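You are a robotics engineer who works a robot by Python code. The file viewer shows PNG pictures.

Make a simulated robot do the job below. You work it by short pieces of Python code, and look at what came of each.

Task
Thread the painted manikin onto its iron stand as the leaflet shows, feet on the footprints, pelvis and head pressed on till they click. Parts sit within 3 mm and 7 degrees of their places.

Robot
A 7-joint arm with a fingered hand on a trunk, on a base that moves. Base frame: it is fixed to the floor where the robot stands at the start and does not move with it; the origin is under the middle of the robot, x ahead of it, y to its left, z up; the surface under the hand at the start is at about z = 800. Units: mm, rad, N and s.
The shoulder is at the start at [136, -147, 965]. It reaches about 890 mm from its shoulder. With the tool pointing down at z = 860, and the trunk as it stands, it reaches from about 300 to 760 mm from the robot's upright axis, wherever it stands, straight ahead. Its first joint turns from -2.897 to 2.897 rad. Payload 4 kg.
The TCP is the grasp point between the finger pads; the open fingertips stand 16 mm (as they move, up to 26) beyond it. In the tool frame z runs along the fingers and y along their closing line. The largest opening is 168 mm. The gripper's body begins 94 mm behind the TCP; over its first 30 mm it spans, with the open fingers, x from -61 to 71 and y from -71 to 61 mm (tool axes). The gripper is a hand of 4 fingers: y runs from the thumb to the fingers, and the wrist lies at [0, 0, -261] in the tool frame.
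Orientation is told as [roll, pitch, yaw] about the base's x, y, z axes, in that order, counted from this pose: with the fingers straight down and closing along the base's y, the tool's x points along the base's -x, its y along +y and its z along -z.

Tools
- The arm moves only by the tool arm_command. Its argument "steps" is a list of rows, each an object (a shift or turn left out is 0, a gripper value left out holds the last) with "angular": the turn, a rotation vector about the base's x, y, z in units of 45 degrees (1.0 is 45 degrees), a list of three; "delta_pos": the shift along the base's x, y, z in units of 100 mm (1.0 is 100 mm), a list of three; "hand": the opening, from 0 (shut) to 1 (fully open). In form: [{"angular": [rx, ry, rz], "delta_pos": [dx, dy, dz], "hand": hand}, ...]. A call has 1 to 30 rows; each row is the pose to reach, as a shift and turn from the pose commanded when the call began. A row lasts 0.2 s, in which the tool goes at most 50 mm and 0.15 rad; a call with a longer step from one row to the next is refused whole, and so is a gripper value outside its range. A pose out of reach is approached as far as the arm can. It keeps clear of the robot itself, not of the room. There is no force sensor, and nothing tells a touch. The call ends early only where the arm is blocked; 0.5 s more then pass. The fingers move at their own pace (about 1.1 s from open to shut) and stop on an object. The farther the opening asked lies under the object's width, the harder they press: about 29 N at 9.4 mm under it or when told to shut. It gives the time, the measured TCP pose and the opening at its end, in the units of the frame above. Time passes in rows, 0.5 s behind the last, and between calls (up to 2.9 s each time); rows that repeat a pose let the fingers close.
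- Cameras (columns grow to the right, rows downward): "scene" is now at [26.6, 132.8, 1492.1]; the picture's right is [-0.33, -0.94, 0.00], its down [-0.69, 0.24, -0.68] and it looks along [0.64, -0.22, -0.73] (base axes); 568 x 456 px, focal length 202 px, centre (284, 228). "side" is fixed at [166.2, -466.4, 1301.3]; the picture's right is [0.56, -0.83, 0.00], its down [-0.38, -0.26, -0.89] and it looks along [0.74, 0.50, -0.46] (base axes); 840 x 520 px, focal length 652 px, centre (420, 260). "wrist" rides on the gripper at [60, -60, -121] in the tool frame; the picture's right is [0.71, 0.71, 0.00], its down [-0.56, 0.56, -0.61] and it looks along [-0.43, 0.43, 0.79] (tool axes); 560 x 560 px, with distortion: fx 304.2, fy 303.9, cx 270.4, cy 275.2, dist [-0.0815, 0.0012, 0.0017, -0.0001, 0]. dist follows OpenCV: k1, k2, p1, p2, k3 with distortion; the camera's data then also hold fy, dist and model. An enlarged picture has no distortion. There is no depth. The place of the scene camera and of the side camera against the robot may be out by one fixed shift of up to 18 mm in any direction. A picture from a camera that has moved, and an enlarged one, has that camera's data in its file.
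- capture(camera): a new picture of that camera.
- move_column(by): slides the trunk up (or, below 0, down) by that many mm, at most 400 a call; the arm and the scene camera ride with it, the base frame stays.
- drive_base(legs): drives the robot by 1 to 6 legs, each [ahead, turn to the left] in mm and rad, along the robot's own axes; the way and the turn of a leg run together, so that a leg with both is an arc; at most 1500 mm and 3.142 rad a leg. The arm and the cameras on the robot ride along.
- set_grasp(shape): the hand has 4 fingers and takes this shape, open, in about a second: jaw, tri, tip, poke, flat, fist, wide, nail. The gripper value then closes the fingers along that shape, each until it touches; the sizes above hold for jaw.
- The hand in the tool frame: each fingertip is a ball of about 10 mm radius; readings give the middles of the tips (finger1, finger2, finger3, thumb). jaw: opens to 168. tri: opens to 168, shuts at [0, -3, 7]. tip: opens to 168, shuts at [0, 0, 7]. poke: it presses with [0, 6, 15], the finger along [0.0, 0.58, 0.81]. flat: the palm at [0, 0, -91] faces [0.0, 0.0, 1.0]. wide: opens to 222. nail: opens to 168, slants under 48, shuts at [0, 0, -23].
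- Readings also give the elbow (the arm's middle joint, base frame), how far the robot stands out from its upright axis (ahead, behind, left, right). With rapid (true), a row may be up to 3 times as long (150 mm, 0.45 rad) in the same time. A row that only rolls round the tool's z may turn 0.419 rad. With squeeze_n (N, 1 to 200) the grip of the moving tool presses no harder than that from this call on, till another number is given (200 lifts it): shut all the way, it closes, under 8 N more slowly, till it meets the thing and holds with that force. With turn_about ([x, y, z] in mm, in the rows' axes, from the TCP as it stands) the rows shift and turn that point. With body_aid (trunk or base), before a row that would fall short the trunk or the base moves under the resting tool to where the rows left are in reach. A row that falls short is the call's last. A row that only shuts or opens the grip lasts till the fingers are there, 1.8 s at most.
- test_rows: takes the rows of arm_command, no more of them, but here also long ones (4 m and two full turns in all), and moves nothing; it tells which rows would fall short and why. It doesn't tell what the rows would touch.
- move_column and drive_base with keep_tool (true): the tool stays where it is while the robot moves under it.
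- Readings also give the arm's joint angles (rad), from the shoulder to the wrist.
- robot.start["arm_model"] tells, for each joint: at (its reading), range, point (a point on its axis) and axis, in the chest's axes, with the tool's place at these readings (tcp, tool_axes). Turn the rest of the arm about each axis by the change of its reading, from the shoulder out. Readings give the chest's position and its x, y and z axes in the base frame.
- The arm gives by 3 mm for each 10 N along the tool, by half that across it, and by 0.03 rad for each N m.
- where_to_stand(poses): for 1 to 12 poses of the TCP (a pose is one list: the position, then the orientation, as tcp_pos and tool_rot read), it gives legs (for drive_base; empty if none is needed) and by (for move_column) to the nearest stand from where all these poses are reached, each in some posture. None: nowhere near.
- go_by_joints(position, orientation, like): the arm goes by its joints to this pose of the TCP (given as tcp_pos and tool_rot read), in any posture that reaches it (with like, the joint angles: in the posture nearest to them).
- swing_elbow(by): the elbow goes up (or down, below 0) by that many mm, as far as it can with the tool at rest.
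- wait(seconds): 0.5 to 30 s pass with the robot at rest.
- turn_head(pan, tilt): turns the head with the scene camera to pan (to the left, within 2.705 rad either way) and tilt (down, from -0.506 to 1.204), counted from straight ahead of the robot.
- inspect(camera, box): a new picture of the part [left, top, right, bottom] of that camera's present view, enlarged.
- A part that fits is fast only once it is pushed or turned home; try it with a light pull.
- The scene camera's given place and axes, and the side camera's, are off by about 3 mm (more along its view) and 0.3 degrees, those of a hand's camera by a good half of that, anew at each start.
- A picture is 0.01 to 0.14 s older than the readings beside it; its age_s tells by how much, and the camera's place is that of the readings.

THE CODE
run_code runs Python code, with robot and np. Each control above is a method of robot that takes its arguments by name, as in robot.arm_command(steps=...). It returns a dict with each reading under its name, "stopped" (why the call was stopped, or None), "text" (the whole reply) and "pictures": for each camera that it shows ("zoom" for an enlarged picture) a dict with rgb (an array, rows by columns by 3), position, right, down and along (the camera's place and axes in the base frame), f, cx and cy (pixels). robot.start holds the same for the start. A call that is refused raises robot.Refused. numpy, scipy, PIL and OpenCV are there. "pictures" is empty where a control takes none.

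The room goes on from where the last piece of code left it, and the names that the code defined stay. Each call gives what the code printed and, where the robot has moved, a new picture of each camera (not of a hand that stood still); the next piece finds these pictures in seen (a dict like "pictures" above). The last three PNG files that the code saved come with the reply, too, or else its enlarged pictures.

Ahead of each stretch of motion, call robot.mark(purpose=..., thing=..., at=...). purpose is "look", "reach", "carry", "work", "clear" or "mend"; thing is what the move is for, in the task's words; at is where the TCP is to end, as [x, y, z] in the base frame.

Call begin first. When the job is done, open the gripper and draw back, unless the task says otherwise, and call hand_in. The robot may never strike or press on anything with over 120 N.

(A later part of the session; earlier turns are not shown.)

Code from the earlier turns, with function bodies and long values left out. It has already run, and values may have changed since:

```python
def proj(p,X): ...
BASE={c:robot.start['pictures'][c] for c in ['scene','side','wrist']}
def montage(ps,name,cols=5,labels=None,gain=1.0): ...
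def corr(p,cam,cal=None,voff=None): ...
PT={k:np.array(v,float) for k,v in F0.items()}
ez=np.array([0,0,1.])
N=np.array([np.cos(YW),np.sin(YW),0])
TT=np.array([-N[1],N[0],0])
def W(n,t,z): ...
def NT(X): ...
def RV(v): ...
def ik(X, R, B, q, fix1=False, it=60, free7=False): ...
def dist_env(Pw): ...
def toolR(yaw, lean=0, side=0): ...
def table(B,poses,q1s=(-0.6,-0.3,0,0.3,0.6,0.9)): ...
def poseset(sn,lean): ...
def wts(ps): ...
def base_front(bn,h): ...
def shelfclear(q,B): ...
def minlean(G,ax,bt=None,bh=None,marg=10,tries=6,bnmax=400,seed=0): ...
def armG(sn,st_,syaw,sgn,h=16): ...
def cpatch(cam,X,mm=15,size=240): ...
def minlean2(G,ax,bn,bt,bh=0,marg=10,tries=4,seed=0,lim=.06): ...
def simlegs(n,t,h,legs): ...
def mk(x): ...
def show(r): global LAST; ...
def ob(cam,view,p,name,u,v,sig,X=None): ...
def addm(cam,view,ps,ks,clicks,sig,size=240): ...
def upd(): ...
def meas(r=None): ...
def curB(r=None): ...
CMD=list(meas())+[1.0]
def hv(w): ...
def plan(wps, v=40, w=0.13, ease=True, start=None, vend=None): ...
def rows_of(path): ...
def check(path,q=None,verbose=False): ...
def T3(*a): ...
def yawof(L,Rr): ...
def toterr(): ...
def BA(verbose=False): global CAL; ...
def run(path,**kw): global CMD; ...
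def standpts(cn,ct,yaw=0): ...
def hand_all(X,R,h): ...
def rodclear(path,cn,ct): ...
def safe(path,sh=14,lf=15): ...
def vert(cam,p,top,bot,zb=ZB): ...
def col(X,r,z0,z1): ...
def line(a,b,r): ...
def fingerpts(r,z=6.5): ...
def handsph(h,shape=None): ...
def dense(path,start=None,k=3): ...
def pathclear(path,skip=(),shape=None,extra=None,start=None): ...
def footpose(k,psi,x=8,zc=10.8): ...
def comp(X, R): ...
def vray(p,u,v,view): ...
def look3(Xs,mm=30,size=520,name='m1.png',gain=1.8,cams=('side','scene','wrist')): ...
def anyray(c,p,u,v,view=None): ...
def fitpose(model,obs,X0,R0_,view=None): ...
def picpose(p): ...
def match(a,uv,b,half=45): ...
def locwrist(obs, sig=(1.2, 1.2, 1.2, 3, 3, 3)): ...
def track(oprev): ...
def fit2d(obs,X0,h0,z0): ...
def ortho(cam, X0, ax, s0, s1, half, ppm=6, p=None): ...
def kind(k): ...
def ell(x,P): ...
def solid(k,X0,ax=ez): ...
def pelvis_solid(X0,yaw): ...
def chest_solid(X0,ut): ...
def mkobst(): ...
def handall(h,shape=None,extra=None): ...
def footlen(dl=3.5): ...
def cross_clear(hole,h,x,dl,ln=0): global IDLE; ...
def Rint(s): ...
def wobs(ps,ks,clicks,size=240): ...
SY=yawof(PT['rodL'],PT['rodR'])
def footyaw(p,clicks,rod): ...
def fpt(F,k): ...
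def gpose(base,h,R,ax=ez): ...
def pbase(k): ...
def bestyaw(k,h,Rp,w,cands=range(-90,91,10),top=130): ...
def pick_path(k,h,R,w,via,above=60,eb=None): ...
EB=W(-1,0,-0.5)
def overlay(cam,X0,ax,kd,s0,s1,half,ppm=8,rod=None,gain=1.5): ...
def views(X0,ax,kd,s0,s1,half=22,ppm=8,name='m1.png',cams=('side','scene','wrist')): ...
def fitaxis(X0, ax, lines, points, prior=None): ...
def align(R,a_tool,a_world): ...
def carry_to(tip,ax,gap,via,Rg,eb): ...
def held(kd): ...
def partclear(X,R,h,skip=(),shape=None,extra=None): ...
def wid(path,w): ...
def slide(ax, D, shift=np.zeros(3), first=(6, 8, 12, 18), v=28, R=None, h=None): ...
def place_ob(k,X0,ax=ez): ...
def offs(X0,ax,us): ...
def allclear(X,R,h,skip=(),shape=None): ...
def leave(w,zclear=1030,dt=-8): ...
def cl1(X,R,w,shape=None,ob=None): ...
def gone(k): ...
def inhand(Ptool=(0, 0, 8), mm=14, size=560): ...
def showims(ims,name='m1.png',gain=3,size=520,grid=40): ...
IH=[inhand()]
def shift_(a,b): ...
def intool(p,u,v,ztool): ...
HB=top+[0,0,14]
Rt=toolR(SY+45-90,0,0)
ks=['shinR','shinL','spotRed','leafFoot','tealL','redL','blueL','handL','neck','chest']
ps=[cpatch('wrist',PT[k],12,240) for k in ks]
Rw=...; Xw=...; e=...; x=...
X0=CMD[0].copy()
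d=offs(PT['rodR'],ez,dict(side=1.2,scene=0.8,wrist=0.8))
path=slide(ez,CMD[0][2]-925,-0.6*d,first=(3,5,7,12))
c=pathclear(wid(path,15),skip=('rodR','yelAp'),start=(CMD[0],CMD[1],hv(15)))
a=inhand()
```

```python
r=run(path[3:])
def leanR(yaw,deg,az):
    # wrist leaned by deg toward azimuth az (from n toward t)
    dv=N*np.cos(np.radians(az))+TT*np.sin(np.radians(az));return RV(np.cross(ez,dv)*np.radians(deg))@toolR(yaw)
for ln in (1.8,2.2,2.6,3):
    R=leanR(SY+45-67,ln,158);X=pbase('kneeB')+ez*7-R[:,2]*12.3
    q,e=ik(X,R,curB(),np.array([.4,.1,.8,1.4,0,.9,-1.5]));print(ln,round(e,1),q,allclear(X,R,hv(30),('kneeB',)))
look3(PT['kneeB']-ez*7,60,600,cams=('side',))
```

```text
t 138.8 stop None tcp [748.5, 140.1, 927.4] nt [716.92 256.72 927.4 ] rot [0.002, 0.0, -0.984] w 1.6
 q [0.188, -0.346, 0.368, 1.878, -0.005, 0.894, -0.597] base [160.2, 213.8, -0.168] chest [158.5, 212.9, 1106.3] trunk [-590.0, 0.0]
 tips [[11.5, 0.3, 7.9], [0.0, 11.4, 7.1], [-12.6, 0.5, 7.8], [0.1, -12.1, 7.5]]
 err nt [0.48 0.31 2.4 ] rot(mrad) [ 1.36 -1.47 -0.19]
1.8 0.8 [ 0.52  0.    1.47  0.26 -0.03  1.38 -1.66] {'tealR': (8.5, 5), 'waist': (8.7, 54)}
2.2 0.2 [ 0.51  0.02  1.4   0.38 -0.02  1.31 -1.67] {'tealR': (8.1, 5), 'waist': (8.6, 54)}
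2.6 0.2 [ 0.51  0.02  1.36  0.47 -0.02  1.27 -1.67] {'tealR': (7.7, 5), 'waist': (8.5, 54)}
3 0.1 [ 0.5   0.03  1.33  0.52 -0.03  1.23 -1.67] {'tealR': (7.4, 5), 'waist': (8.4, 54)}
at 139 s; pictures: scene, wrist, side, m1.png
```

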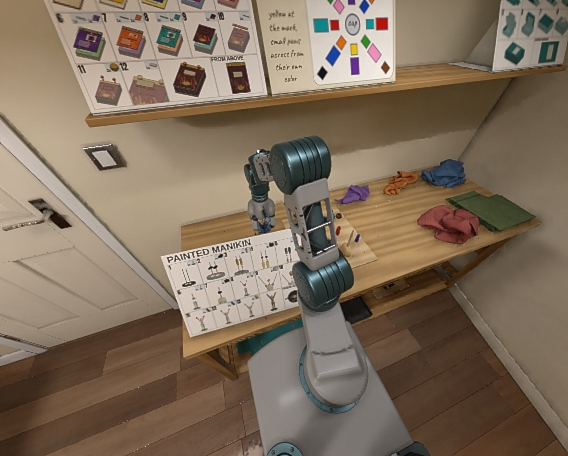

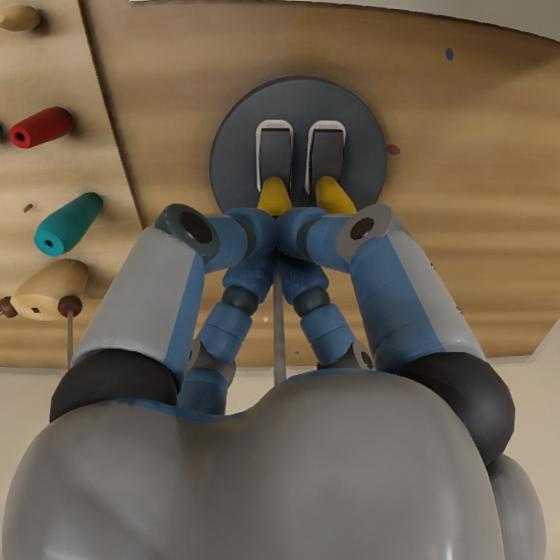

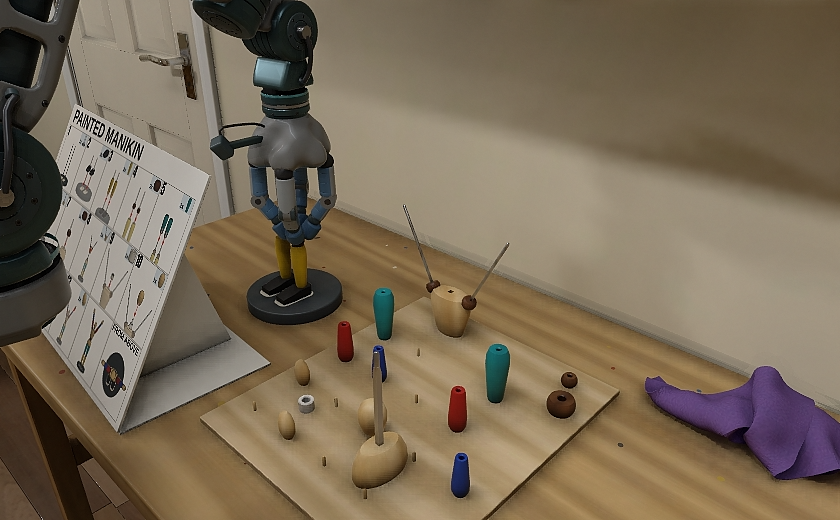

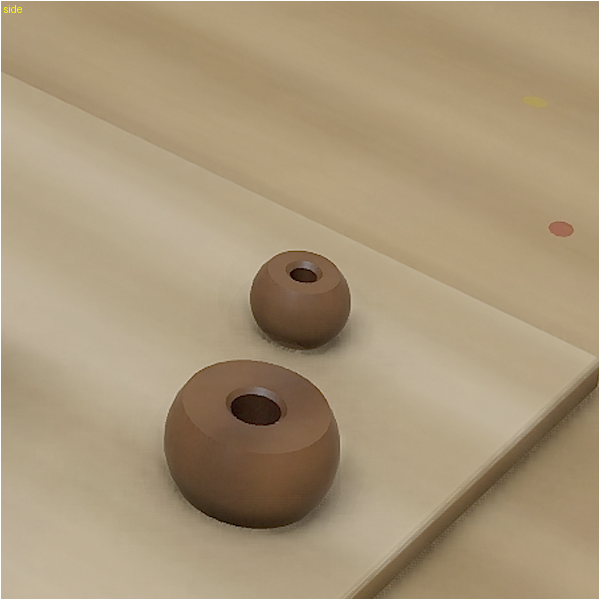

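```python
place_ob('kneeA',PT['baseR']+ez*80)
k='kneeB';Rg=leanR(SY+45-67,2.5,158);w=32
Xg=pbase(k)+ez*7-Rg[:,2]*12.3;Xc=Xg-EB
st,wps=leave(34,1030,-5)
wps+=[(W(716,190,1038),leanR(-50,1,158),hv(w)),(W(735,20,1020),Rg,hv(w)),(W(790,-115,960),Rg,hv(w)),(Xc+ez*75,Rg,hv(w)),(Xc+ez*22,Rg,hv(w))]
p2=plan(wps,v=42,start=st)
print([np.round(NT(p[0])).tolist() for p in p2])
safe(p2);c=pathclear(p2,skip=(k,'kneeAp','yelAp'),start=st);assert c>5
rows=rows_of(p2);print(robot.test_rows(steps=rows)['text'][:500])
robot.mark(purpose='clear',thing='knee bead',at=[float(x) for x in wps[1][0]])
r=run([st],squeeze_n=8)
robot.mark(purpose='reach',thing='second knee bead',at=[float(x) for x in Xg])
r=run(p2)
ks=['kneeB','waist','tealR','redR','blueR']
ps=[cpatch('wrist',PT[k],12,240) for k in ks];montage(ps,'m1.png',5,ks,gain=1.5)
look3(PT['baseR']+ez*60+TT*19,70,420,'m2.png',cams=('side',))
```

```text
[[716.0, 256.0, 945.0], [716.0, 256.0, 984.0], [716.0, 253.0, 1024.0], [716.0, 219.0, 1037.0], [716.0, 180.0, 1038.0], [718.0, 140.0, 1036.0], [722.0, 101.0, 1032.0], [728.0, 62.0, 1027.0], [734.0, 24.0, 1021.0], [744.0, -14.0, 1012.0], [756.0, -50.0, 1001.0], [771.0, -83.0, 986.0], [788.0, -112.0, 964.0], [804.0, -129.0, 933.0], [811.0, -135.0, 895.0], [811.0, -135.0, 863.0], [811.0, -135.0, 849.0]]
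rows 17 shelf 41 leaflet 37 ikerr 0.5 q [ 0.55 -0.03  1.35  0.41 -0.03  1.34 -1.65]
parts clear 11.5 rodR [716, 254, 1011]
every row is in reach
fingertips at the last pose, as now bent (base frame): [[768.0, -255.0, 840.0], [785.0, -252.0, 842.0], [788.0, -268.0, 841.0], [771.0, -272.0, 841.0]]
t 139.7 stop None tcp [748.1, 140.2, 925.2] nt [716.51 256.75 925.2 ] rot [0.002, 0.0, -0.984] w 35.7
 q [0.188, -0.346, 0.368, 1.881, -0.005, 0.89, -0.597] base [160.2, 213.8, -0.168] chest [158.9, 212.9, 1106.2] trunk [-590.0, 0.0]
 tips [[26.4, 0.2, 7.5], [-0.3, 27.6, 5.7], [-27.3, 0.3, 7.0], [-0.5, -27.1, 5.9]]
 err nt [0.07 0.35 0.2 ] rot(mrad) [ 1.36 -1.47 -0.19]
t 143.6 stop None tcp [778.7, -262.6, 848.7] nt [ 810.43 -136.14  848.7 ] rot [0.002, -0.041, -0.586] w 33.0
 q [0.545, -0.023, 1.321, 0.473, -0.024, 1.307, -1.656] base [160.2, 213.8, -0.168] chest [158.8, 212.9, 1106.2] trunk [-590.0, 0.0]
 tips [[25.3, 0.0, 6.9], [0.2, 25.2, 7.1], [-25.5, -0.2, 7.3], [0.5, -26.1, 5.7]]
 err nt [-0.35 -0.83 -0.39] rot(mrad) [ 1.32  2.26 -3.56]
Traceback (most recent call last):
  File "code135", line 15, in <module>
    ps=[cpatch('wrist',PT[k],12,240) for k in ks];montage(ps,'m1.png',5,ks,gain=1.5)
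        ~~~~~~^^^^^^^^^^^^^^^^^^^^^^
  File "code21", line 17, in cpatch
    z=zoom(cam,[round(l),round(t),round(l+w),round(t+h)]);pc=corr(z,cam)
  File "code2", line 3, in zoom
    r=robot.inspect(camera=cam,box=[int(b) for b in box]); z=r['pictures']['zoom']
Refused: -309 is not a number from 0 to 560
at 144 s; pictures: scene, wrist, side, 765_zoom.png, 766_zoom.png, 767_zoom.png
```

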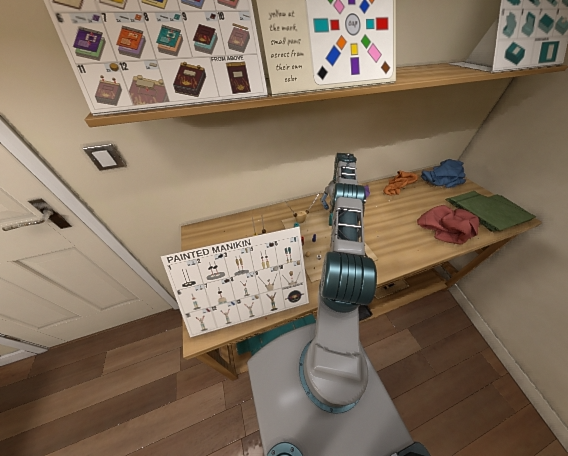

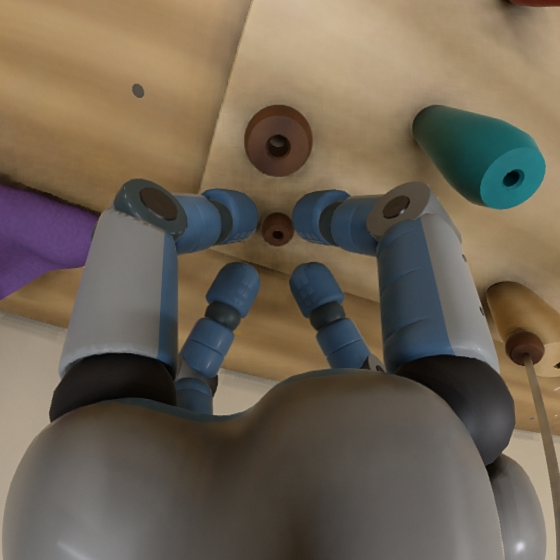

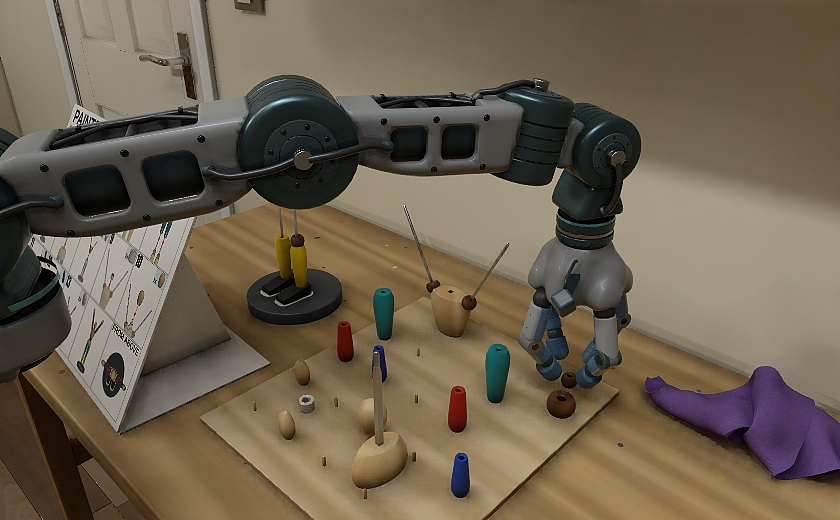

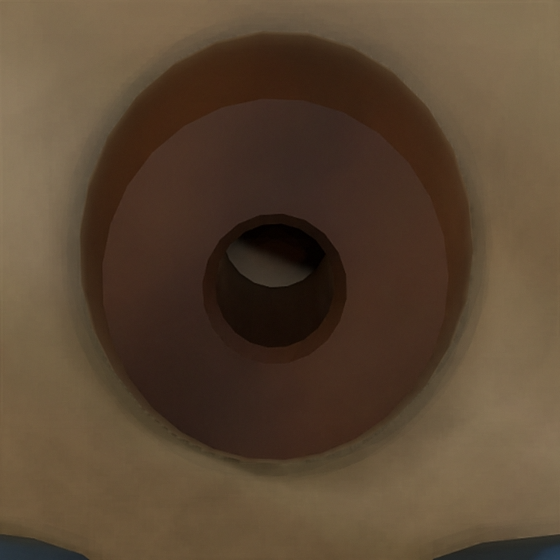

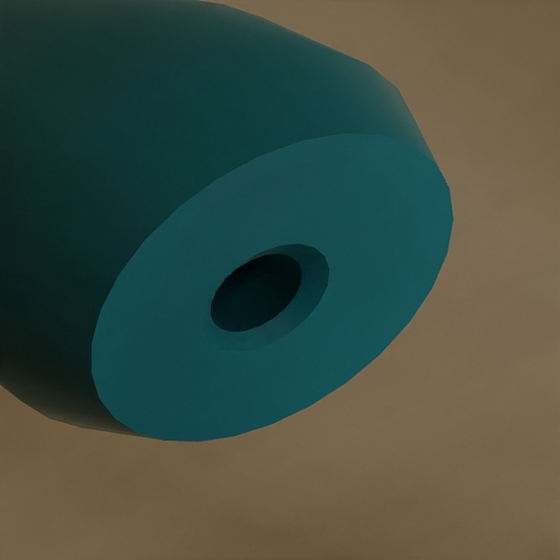

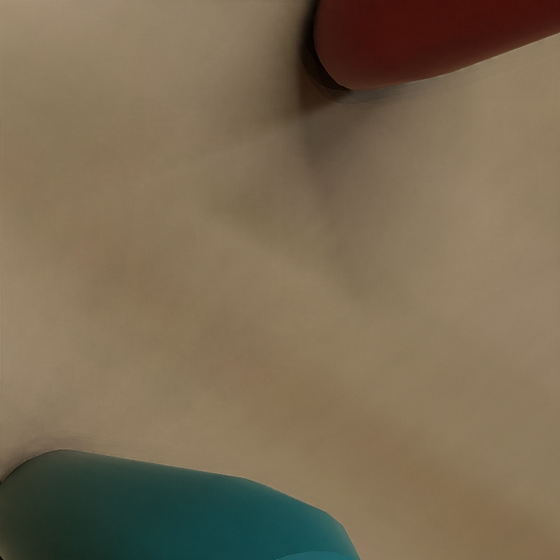

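```python
def wpatches(ks,name='m1.png',gain=1.5):
    kk=[];pp_=[]
    for k in ks:
        try:
            u=proj(corr(BASE['wrist'],'wrist'),PT[k])
            if not(10<u[0]<550 and 10<u[1]<550): continue
            pp_.append(cpatch('wrist',PT[k],12,240));kk.append(k)
        except Exception as e: pass
    montage(pp_,name,5,kk,gain=gain);return pp_,kk
ps,ks=wpatches(['kneeB','waist','tealR'])
look3(PT['baseR']+ez*60+TT*19,70,420,'m2.png',cams=('side',))
```

```text
at 144 s; pictures: m1.png, m2.png
```

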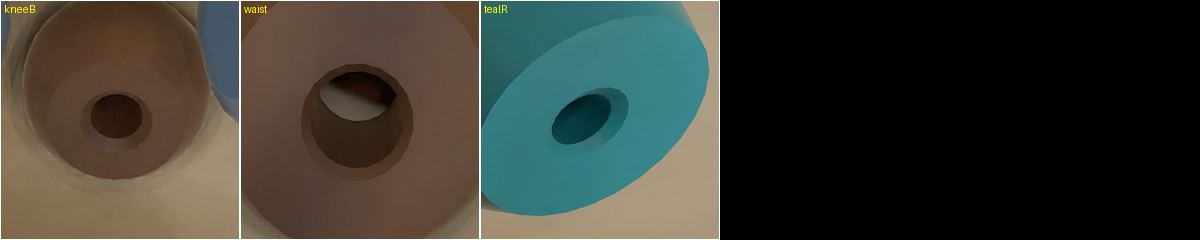

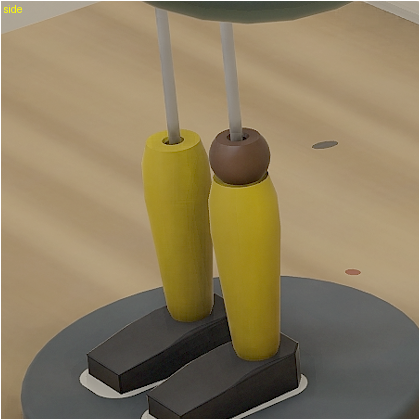

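```python
Xw,Rw,x,e=locwrist(wobs(ps,ks,dict(kneeB=(116,121),waist=(357,122),tealR=(586,122))))
print(NT(Xw),NT(Xw-CMD[0]),np.round(x,1),e)
d=Xg-Xw;print(NT(d));assert np.linalg.norm(d[:2])<2.5
Xc=CMD[0]+d-ez*0.3
p2=[(CMD[0]+d*[1,1,.4],Rg,hv(30)),(CMD[0]+d*[1,1,.8],Rg,hv(28)),(Xc,Rg,hv(28))]
r=run(p2)
X0=CMD[0].copy()
r=run([(X0,Rg,0),(X0,Rg,0),(X0-ez*2,Rg,0),(X0-ez*4,Rg,0)],squeeze_n=2)
IH=[IH[2],inhand()];showims(IH,size=400)
```

```text
[ 808.16 -137.04  847.83] [-2.62 -1.73 -1.25] [-0.6  0.3  0.9 -0.1  0.6  0.3] [0.47 0.57 0.42]
[  1.62   1.73 -21.25]
t 144.7 stop None tcp [779.9, -261.5, 827.3] nt [ 811.44 -134.86  827.3 ] rot [0.002, -0.041, -0.586] w 30.2
 q [0.534, -0.016, 1.396, 0.398, -0.023, 1.306, -1.655] base [160.2, 213.8, -0.168] chest [159.0, 212.8, 1106.2] trunk [-590.0, 0.0]
 tips [[19.0, 0.1, 4.8], [0.2, 19.0, 5.4], [-20.3, -0.4, 4.4], [0.0, -23.1, 6.1]]
 err nt [-0.96 -1.29 -0.24] rot(mrad) [ 1.32  2.26 -3.56]
t 146.2 stop None tcp [779.4, -261.8, 826.3] nt [ 811.   -135.24  826.3 ] rot [0.003, -0.041, -0.587] w 14.7
 q [0.534, -0.016, 1.396, 0.403, -0.021, 1.302, -1.655] base [160.2, 213.8, -0.168] chest [159.2, 212.2, 1106.4] trunk [-590.0, 0.0]
 tips [[17.5, -0.2, 7.4], [0.2, 18.6, 6.1], [-16.9, -0.3, 7.2], [0.1, -16.0, 6.7]]
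 err nt [-1.41 -1.66  2.76] rot(mrad) [ 2.23  1.84 -4.52]
at 146 s; pictures: scene, wrist, side, m1.png
```

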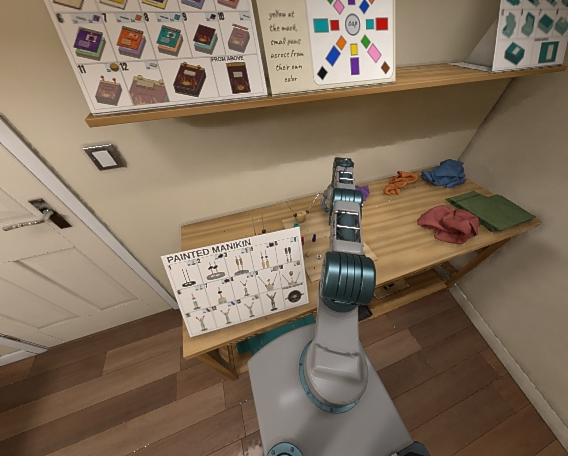

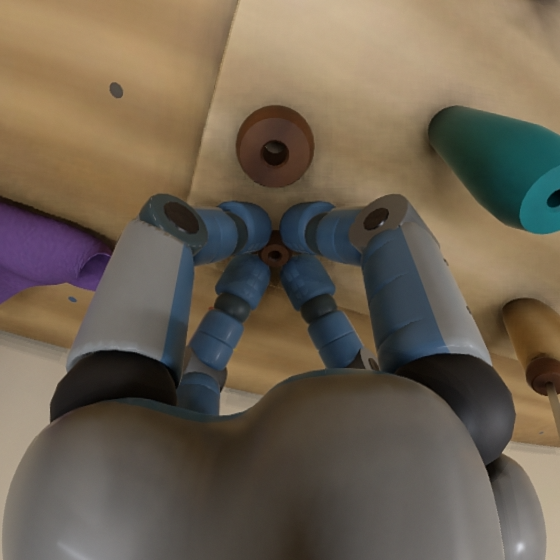

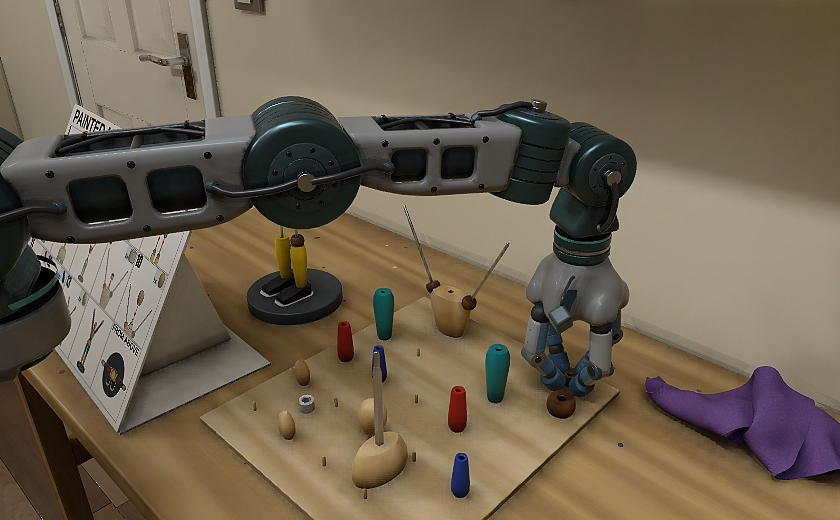

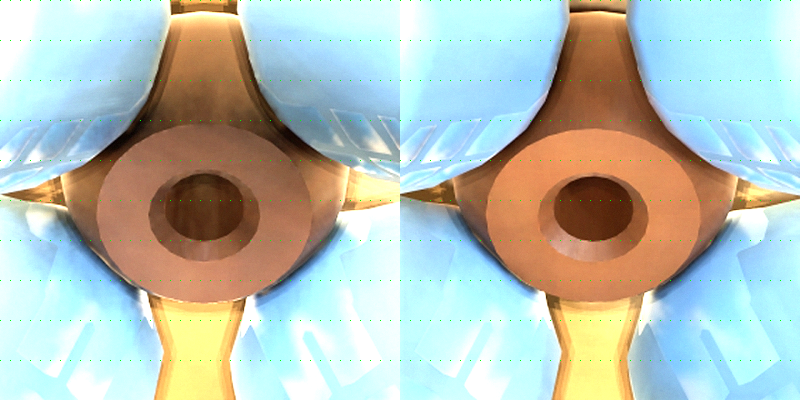

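```python
gone('kneeB')
robot.mark(purpose='carry',thing='second knee bead',at=[float(x) for x in PT['rodL']+ez*27])
X0=CMD[0].copy()
r=run([(X0+ez*z,Rg,0) for z in (3,8,17,31,45)])
IH.append(inhand());print(shift_(IH[1],IH[2]));showims(IH,size=400)
```

```text
t 147.7 stop None tcp [778.8, -262.2, 868.3] nt [ 810.47 -135.73  868.3 ] rot [0.001, -0.04, -0.584] w 14.7
 q [0.538, -0.017, 1.297, 0.445, -0.03, 1.36, -1.649] base [160.2, 213.8, -0.168] chest [159.8, 212.8, 1105.7] trunk [-590.0, 0.0]
 tips [[17.5, -0.2, 7.4], [0.2, 18.6, 6.1], [-16.9, -0.3, 7.2], [0.1, -16.0, 6.7]]
 err nt [-1.94 -2.15 -0.24] rot(mrad) [ 0.82  3.58 -1.61]
(4, -9, 0.93)
at 148 s; pictures: scene, wrist, side, m1.png
```

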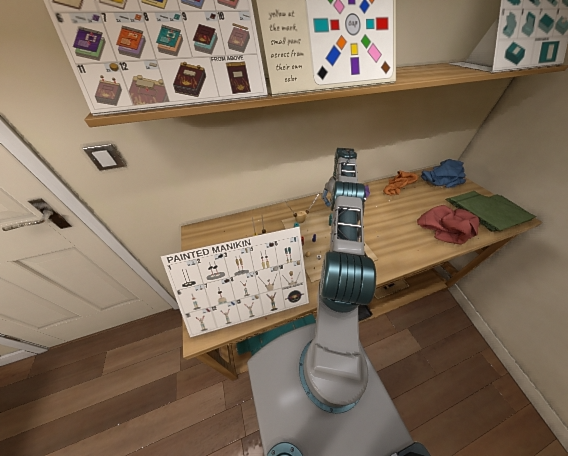

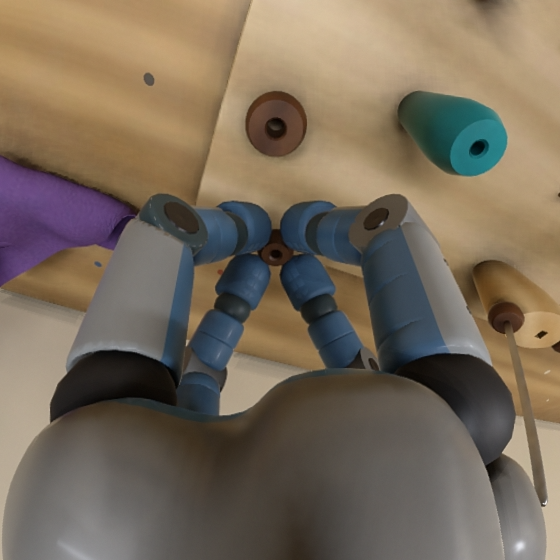

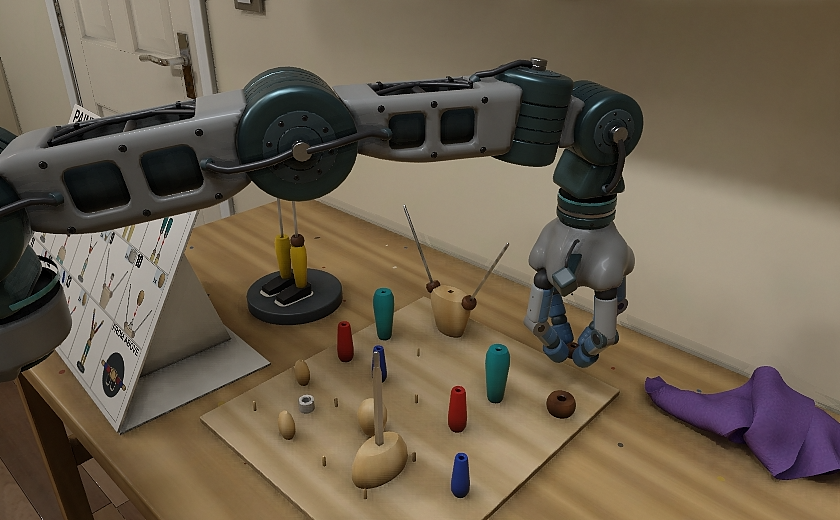

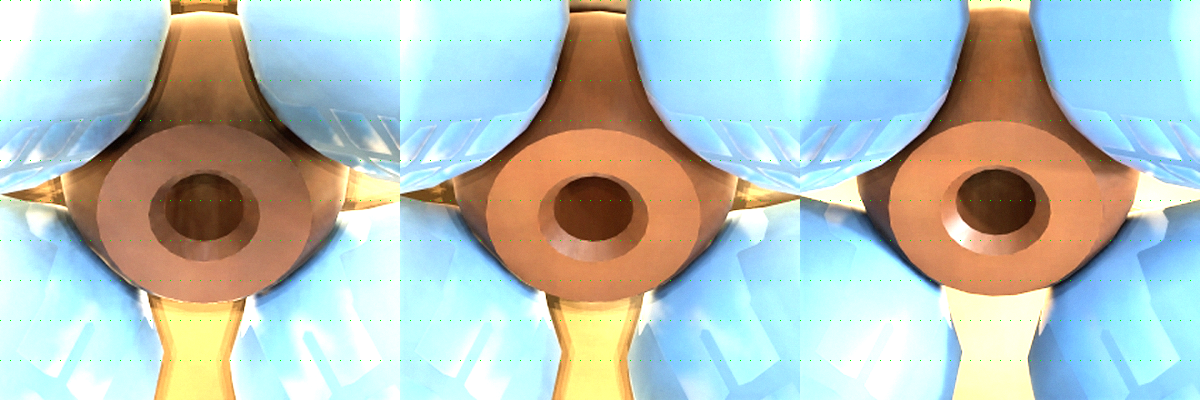

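```python
pz=robot.inspect(camera='wrist',box=[250,228,302,280])['pictures']['zoom'];sc=pz['rgb'].shape[0]/400
top=intool(pz,196*sc,209*sc,6.0);print(top)
HA=Rg.T@ez*0.6+np.array([0,0,-.4]);HA/=np.linalg.norm(HA);HB=top-14*HA;print(HB,HA)
Rt=align(toolR(SY+45-90,0,0),HA,ez);Xt=PT['rodL']+ez*6-Rt@HB;Xc=Xt-W(-1.7,-0.3,0.8)
n0,t0,z0=NT(Xc);X0=CMD[0].copy()
wps=[(X0+ez*35+W(-4,2,0),Rg,0),(W(770,-100,975),Rg,0),(W(725,30,1025),leanR(-45,2,158),0),(W(n0-1,t0-120,z0+12),Rt,0),(W(n0,t0-26,z0+10),Rt,0),(Xc,Rt,0)]
p2=plan(wps,v=32)
print([np.round(NT(p[0])).tolist() for p in p2])
safe(p2);c=pathclear(wid(p2[:-1],14),extra=held('knee'),start=(X0,Rg,hv(14)));assert c>2
r=run(p2)
IH.append(inhand());print(shift_(IH[2],IH[3]))
o=views(PT['rodL'],ez,'knee',-20,35,half=18,ppm=13,name='m2.png')
ps,ks=wpatches(['shinL','spotRed','leafFoot','tealL','redL','blueL','handL','neck','chest','baseL'])
```

```text
[-0.55  0.56  6.  ]
[-0.18  0.54 20.  ] [-0.03  0.   -1.  ]
[[811.0, -133.0, 884.0], [806.0, -130.0, 914.0], [793.0, -122.0, 940.0], [778.0, -109.0, 964.0], [764.0, -90.0, 983.0], [752.0, -66.0, 997.0], [741.0, -39.0, 1008.0], [733.0, -11.0, 1016.0], [727.0, 18.0, 1023.0], [723.0, 48.0, 1028.0], [721.0, 79.0, 1032.0], [719.0, 109.0, 1035.0], [717.0, 139.0, 1037.0], [717.0, 170.0, 1038.0], [717.0, 201.0, 1038.0], [717.0, 231.0, 1037.0], [718.0, 262.0, 1036.0], [718.0, 286.0, 1031.0], [718.0, 295.0, 1026.0]]
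rows 19 shelf 40 leaflet 78 ikerr 0.1 q [ 0.04 -0.27  0.21  1.72  0.06  1.19 -0.59]
parts clear 7.0 rodL [718, 286, 1031]
t 151.9 stop None tcp [753.3, 179.5, 1024.5] nt [ 715.43  296.38 1024.5 ] rot [0.007, -0.024, -0.982] w 14.7
 q [0.127, -0.394, 0.22, 1.723, 0.047, 1.183, -0.539] base [160.2, 213.8, -0.168] chest [159.7, 213.0, 1105.8] trunk [-590.0, 0.0]
 tips [[17.5, -0.2, 7.4], [0.2, 18.6, 6.1], [-16.9, -0.3, 7.2], [0.1, -16.0, 6.7]]
 err nt [-2.11  1.17 -1.37] rot(mrad) [ 5.63 -2.91  1.98]
(-2, 3, 0.85)
at 152 s; pictures: scene, wrist, side, m2.png, m1.png
```

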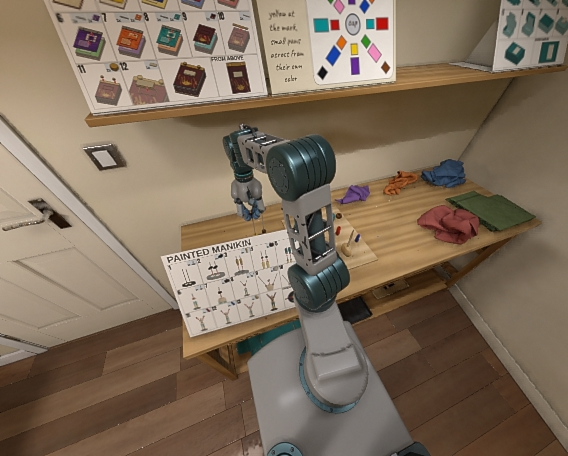

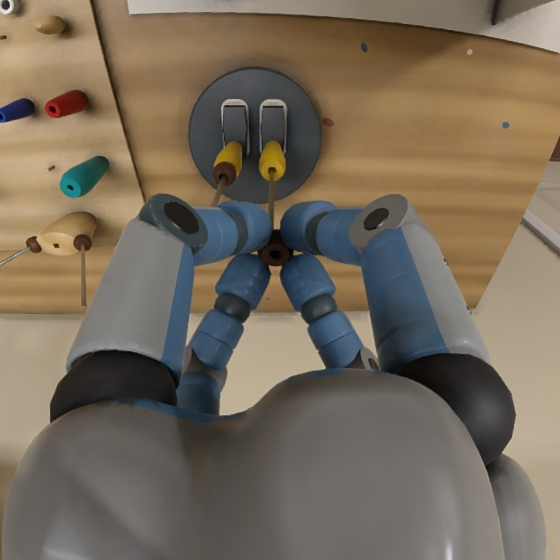

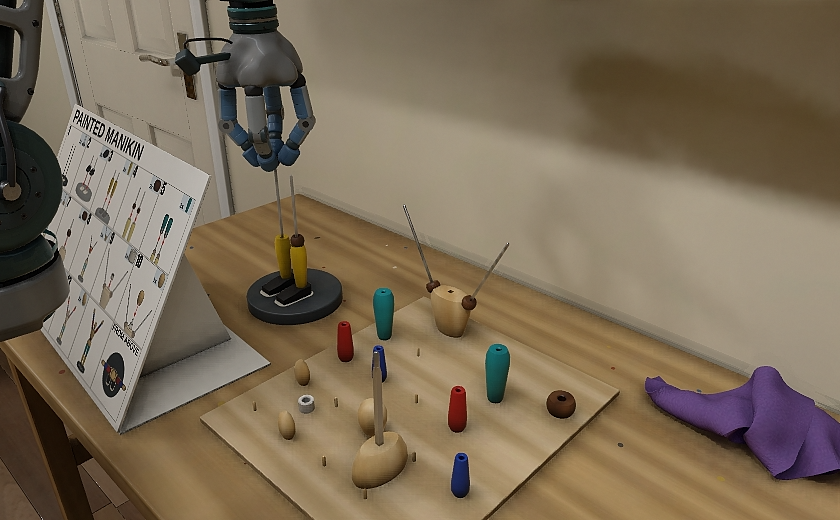

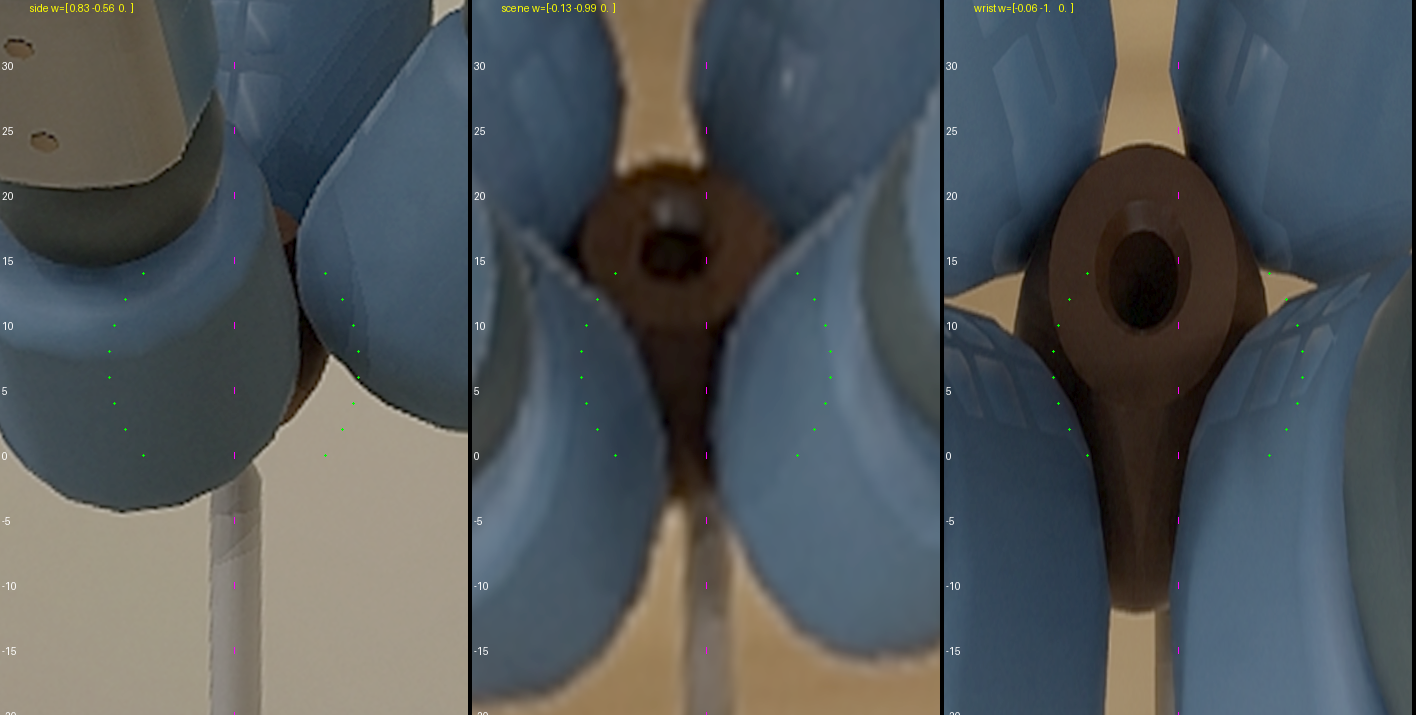

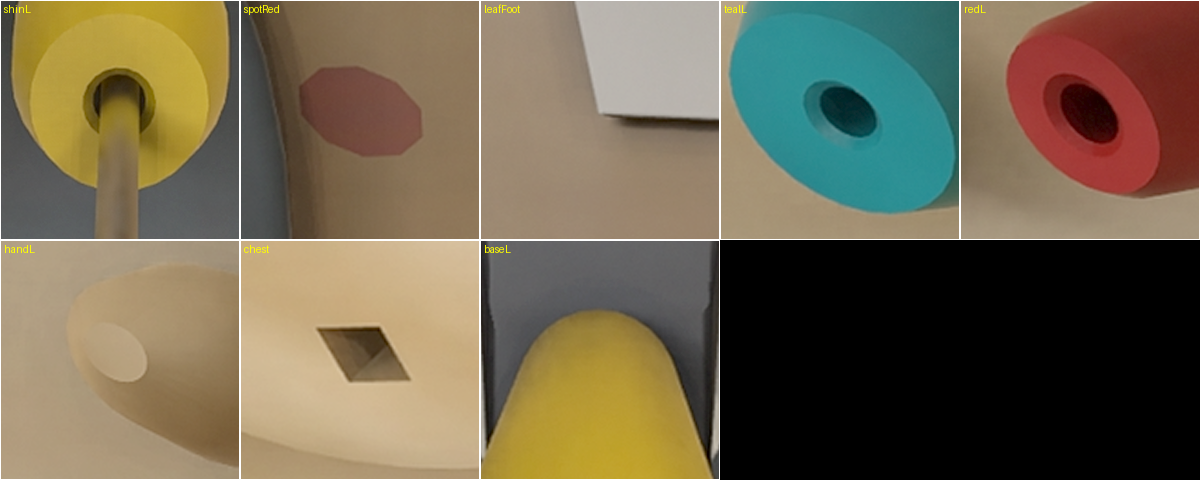

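```python
Xw,Rw,x,e=locwrist(wobs(ps,ks,dict(shinL=(119,103),spotRed=(361,111),leafFoot=(601,114),tealL=(841,115),redL=(1083,114),handL=(118,352),chest=(363,354))))
print(NT(Xw-CMD[0]),np.round(x,1),e,'bead bottom - tip',NT(Xw+Rw@HB-PT['rodL']))
d=offs(PT['rodL'],ez,dict(side=-2.1,scene=-2.5,wrist=-2.9))
d2=Xw+Rw@HB-PT['rodL'];d=(d*0.7+d2*0.3)*[1,1,0];print(NT(d))
X0=CMD[0].copy()
r=run([(X0-d*0.9-ez*1.0,Rt,0)])
o=views(PT['rodL'],ez,'knee',-20,35,half=18,ppm=13,name='m2.png')
```

```text
[-2.33  2.45 -1.63] [ 1.1 -0.2  0.6  0.3  1.3 -2. ] [1.61 0.76 0.43 0.71 0.47 0.51 0.09] bead bottom - tip [-0.6   2.87  3.57]
offset nt [-0.72  2.71  0.  ] res [-0.   -0.07  0.12  0.  ]
[-0.69  2.75  0.  ]
t 152.4 stop None tcp [753.2, 177.3, 1023.7] nt [ 715.68  294.19 1023.7 ] rot [0.007, -0.023, -0.982] w 14.7
 q [0.133, -0.391, 0.22, 1.721, 0.044, 1.182, -0.545] base [160.2, 213.8, -0.168] chest [159.7, 212.8, 1105.8] trunk [-590.0, 0.0]
 tips [[17.5, -0.2, 7.4], [0.2, 18.6, 6.1], [-16.9, -0.3, 7.2], [0.1, -16.0, 6.7]]
 err nt [-2.47  1.46 -1.17] rot(mrad) [ 6.37 -2.23  1.97]
at 152 s; pictures: scene, wrist, side, m2.png
```

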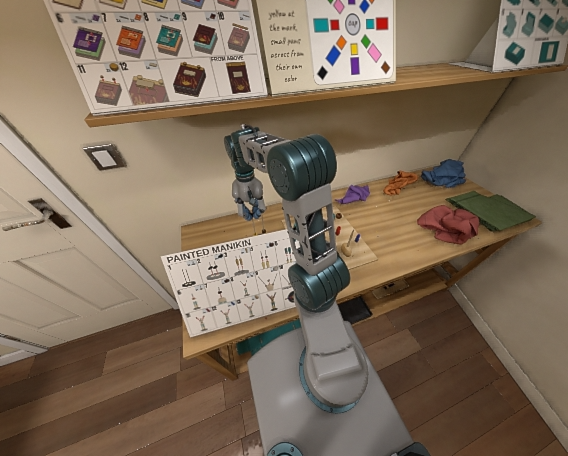

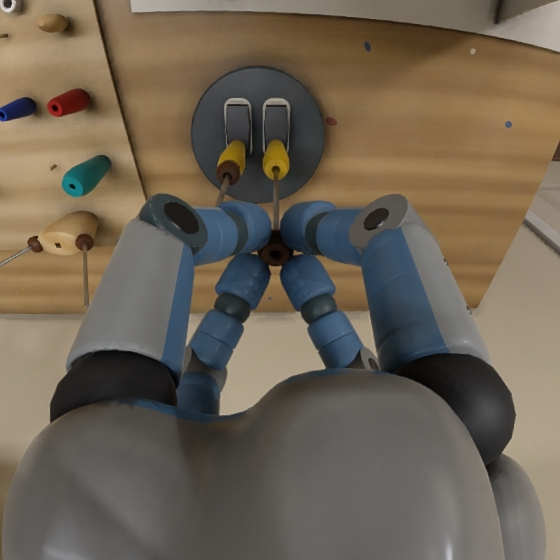

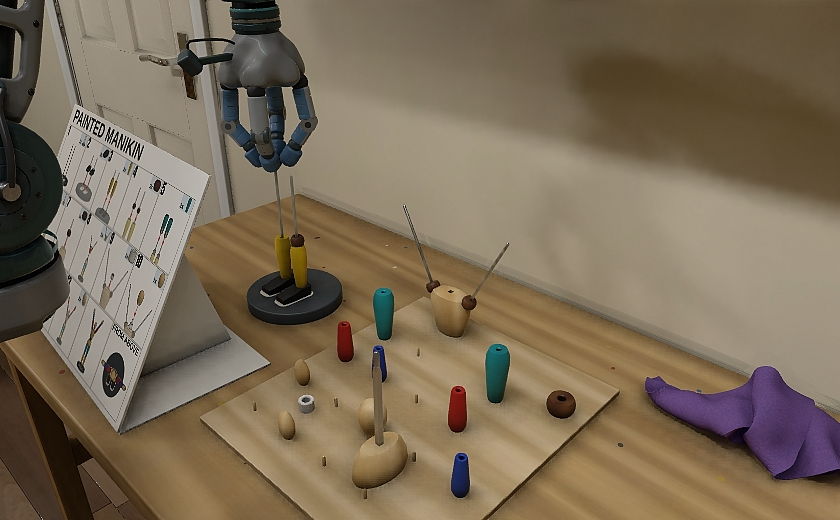

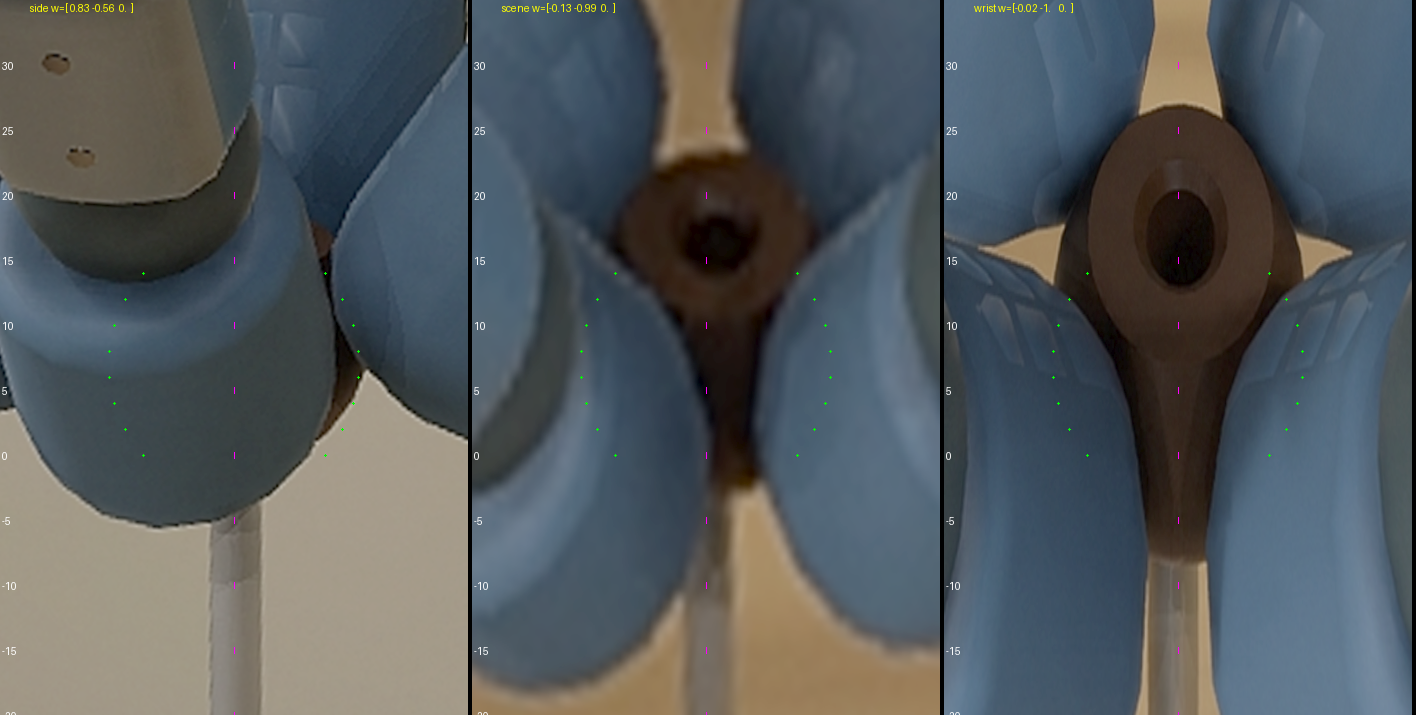

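```python
d=offs(PT['rodL'],ez,dict(side=.7,scene=0.5,wrist=0.6))
path=slide(ez,CMD[0][2]-936,-0.5*d,first=(4,6,8,14))
safe(path);c=pathclear(wid(path,15),skip=('rodL','yelBp'),start=(CMD[0],CMD[1],hv(15)));assert c>3
robot.mark(purpose='carry',thing='second knee bead onto the left leg rod',at=[float(x) for x in path[-1][0]])
r=run(path)
look3(PT['baseL']+ez*100,50,420,'m2.png')
```

```text
offset nt [ 0.46 -0.58  0.  ] res [ 0.    0.01 -0.02  0.  ]
rows 7 shelf 51 leaflet 34 ikerr 0.2 q [ 0.14 -0.4   0.35  1.86  0.04  0.92 -0.53]
parts clear 10.9 rodR [718, 293, 936]
t 154.2 stop None tcp [754.9, 175.9, 937.4] nt [717.58 293.08 937.4 ] rot [0.008, -0.021, -0.978] w 15.4
 q [0.145, -0.4, 0.353, 1.859, 0.024, 0.915, -0.529] base [160.2, 213.8, -0.168] chest [159.4, 213.2, 1105.8] trunk [-590.0, 0.0]
 tips [[17.9, 0.7, 7.4], [0.4, 17.3, 5.6], [-15.8, -0.3, 5.7], [0.5, -15.6, 6.5]]
 err nt [-0.34  0.06  1.4 ] rot(mrad) [ 8.52 -1.59  5.99]
at 154 s; pictures: scene, wrist, side, m2.png
```

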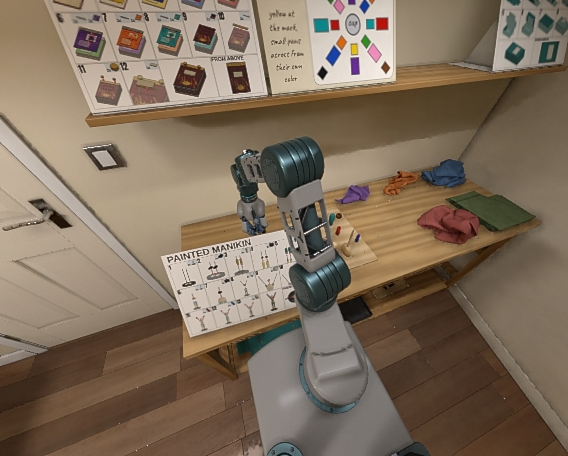

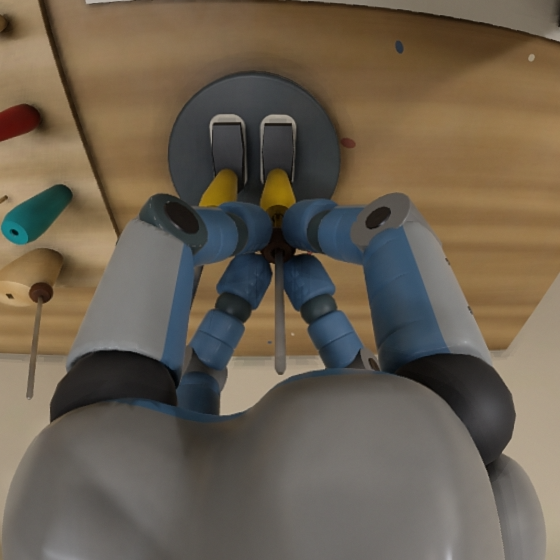

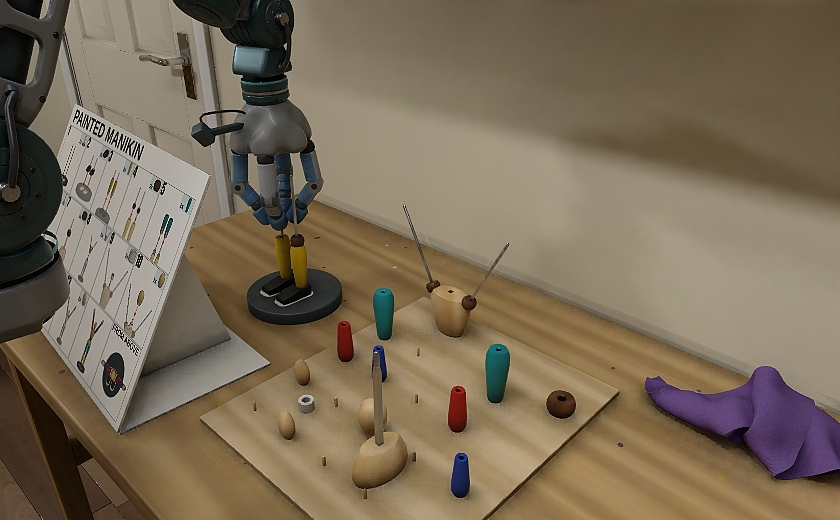

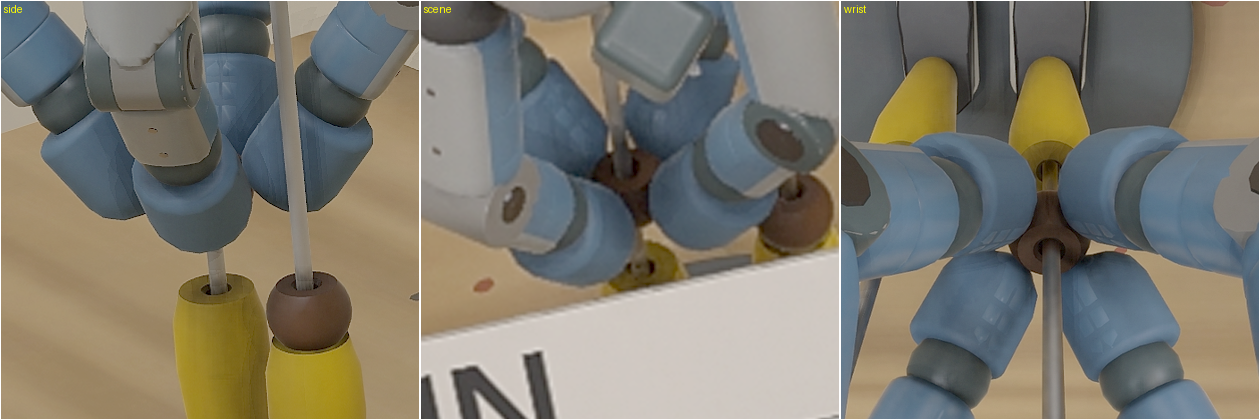

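```python
place_ob('kneeB',PT['baseL']+ez*80)
for k in ('tealL','tealR'):
    for dp in (-110,-100,-90,-80,-70,-60,0):
        R=toolR(SY+45+dp,8);X=gpose(pbase(k),47,R)
        print(k,dp,min(partclear(X+ez*dz,R,hv(46),(k,)) for dz in range(0,130,10)))
k='tealL';Rg=toolR(SY+45-90,8);w=46
Xg=gpose(pbase(k),47,Rg);Xc=Xg-EB
st,wps=leave(34,1030,-5)
wps+=[(W(718,215,1042),toolR(SY-45,5),hv(w)),(W(722,125,1005),Rg,hv(w)),(Xc+ez*70+W(-2,1,0),Rg,hv(w)),(Xc+ez*35,Rg,hv(w)),(Xc,Rg,hv(w))]
p2=plan(wps,v=40,start=st)
print([np.round(NT(p[0])).tolist() for p in p2])
safe(p2);c=pathclear(p2,skip=(k,'kneeBp','yelBp'),start=st)
```

```text
tealL -110 (4.4, 'chest')
tealL -100 (10.0, 'chest')
tealL -90 (19.0, 'chest')
tealL -80 (18.1, 'chest')
tealL -70 (15.7, 'chest')
tealL -60 (10.3, 'redL')
tealL 0 (19.0, 'chest')
tealR -110 (13.5, 'chest')
tealR -100 (12.1, 'chest')
tealR -90 (16.8, 'chest')
tealR -80 (23.1, 'redR')
tealR -70 (16.2, 'redR')
tealR -60 (10.2, 'redR')
tealR 0 (16.8, 'chest')
[[718.0, 293.0, 956.0], [718.0, 293.0, 995.0], [717.0, 286.0, 1032.0], [717.0, 248.0, 1040.0], [718.0, 209.0, 1042.0], [719.0, 171.0, 1033.0], [721.0, 136.0, 1015.0], [724.0, 113.0, 985.0], [727.0, 102.0, 947.0], [730.0, 99.0, 909.0], [730.0, 99.0, 877.0], [730.0, 99.0, 864.0]]
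rows 12 shelf 43 leaflet 33 ikerr 0.0 q [ 0.46 -0.3   0.5   1.95 -0.03  0.55 -0.9 ]
parts clear 9.5 rodR [718, 290, 1007]
at 154 s; pictures: none, as the robot has not moved
```

```python
robot.mark(purpose='clear',thing='second knee bead',at=[float(x) for x in wps[1][0]])
r=run([st],squeeze_n=8)
robot.mark(purpose='reach',thing='teal thigh',at=[float(x) for x in Xg])
r=run(p2)
o=views(pbase(k),ez,'teal',0,90,half=28,ppm=6)
look3(PT['baseR']+ez*60+TT*19,70,420,'m2.png',cams=('side',))
```

```text
t 155.3 stop None tcp [755.8, 174.0, 937.6] nt [718.77 291.35 937.6 ] rot [0.006, -0.023, -0.981] w 33.5
 q [0.145, -0.4, 0.353, 1.859, 0.026, 0.913, -0.531] base [160.2, 213.8, -0.17] chest [159.8, 213.0, 1105.8] trunk [-590.0, 0.0]
 tips [[27.4, 0.0, 7.0], [0.1, 25.5, 5.5], [-26.9, -0.3, 6.0], [0.6, -25.4, 7.1]]
 err nt [ 0.84 -1.67  1.6 ] rot(mrad) [ 5.69 -1.49  2.95]
t 158.2 stop None tcp [733.6, -18.9, 865.0] nt [727.36  97.36 865.  ] rot [0.106, -0.095, -0.989] w 44.5
 q [0.445, -0.279, 0.483, 1.97, -0.031, 0.55, -0.908] base [160.2, 213.8, -0.168] chest [159.5, 213.0, 1105.8] trunk [-590.0, 0.0]
 tips [[32.1, 0.6, 7.0], [0.0, 32.7, 7.7], [-31.8, 0.4, 6.8], [-0.1, -31.8, 6.7]]
 err nt [-2.48 -1.61  1.29] rot(mrad) [ 1.79 -2.58 -0.02]
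at 158 s; pictures: scene, wrist, side, m1.png, m2.png
```

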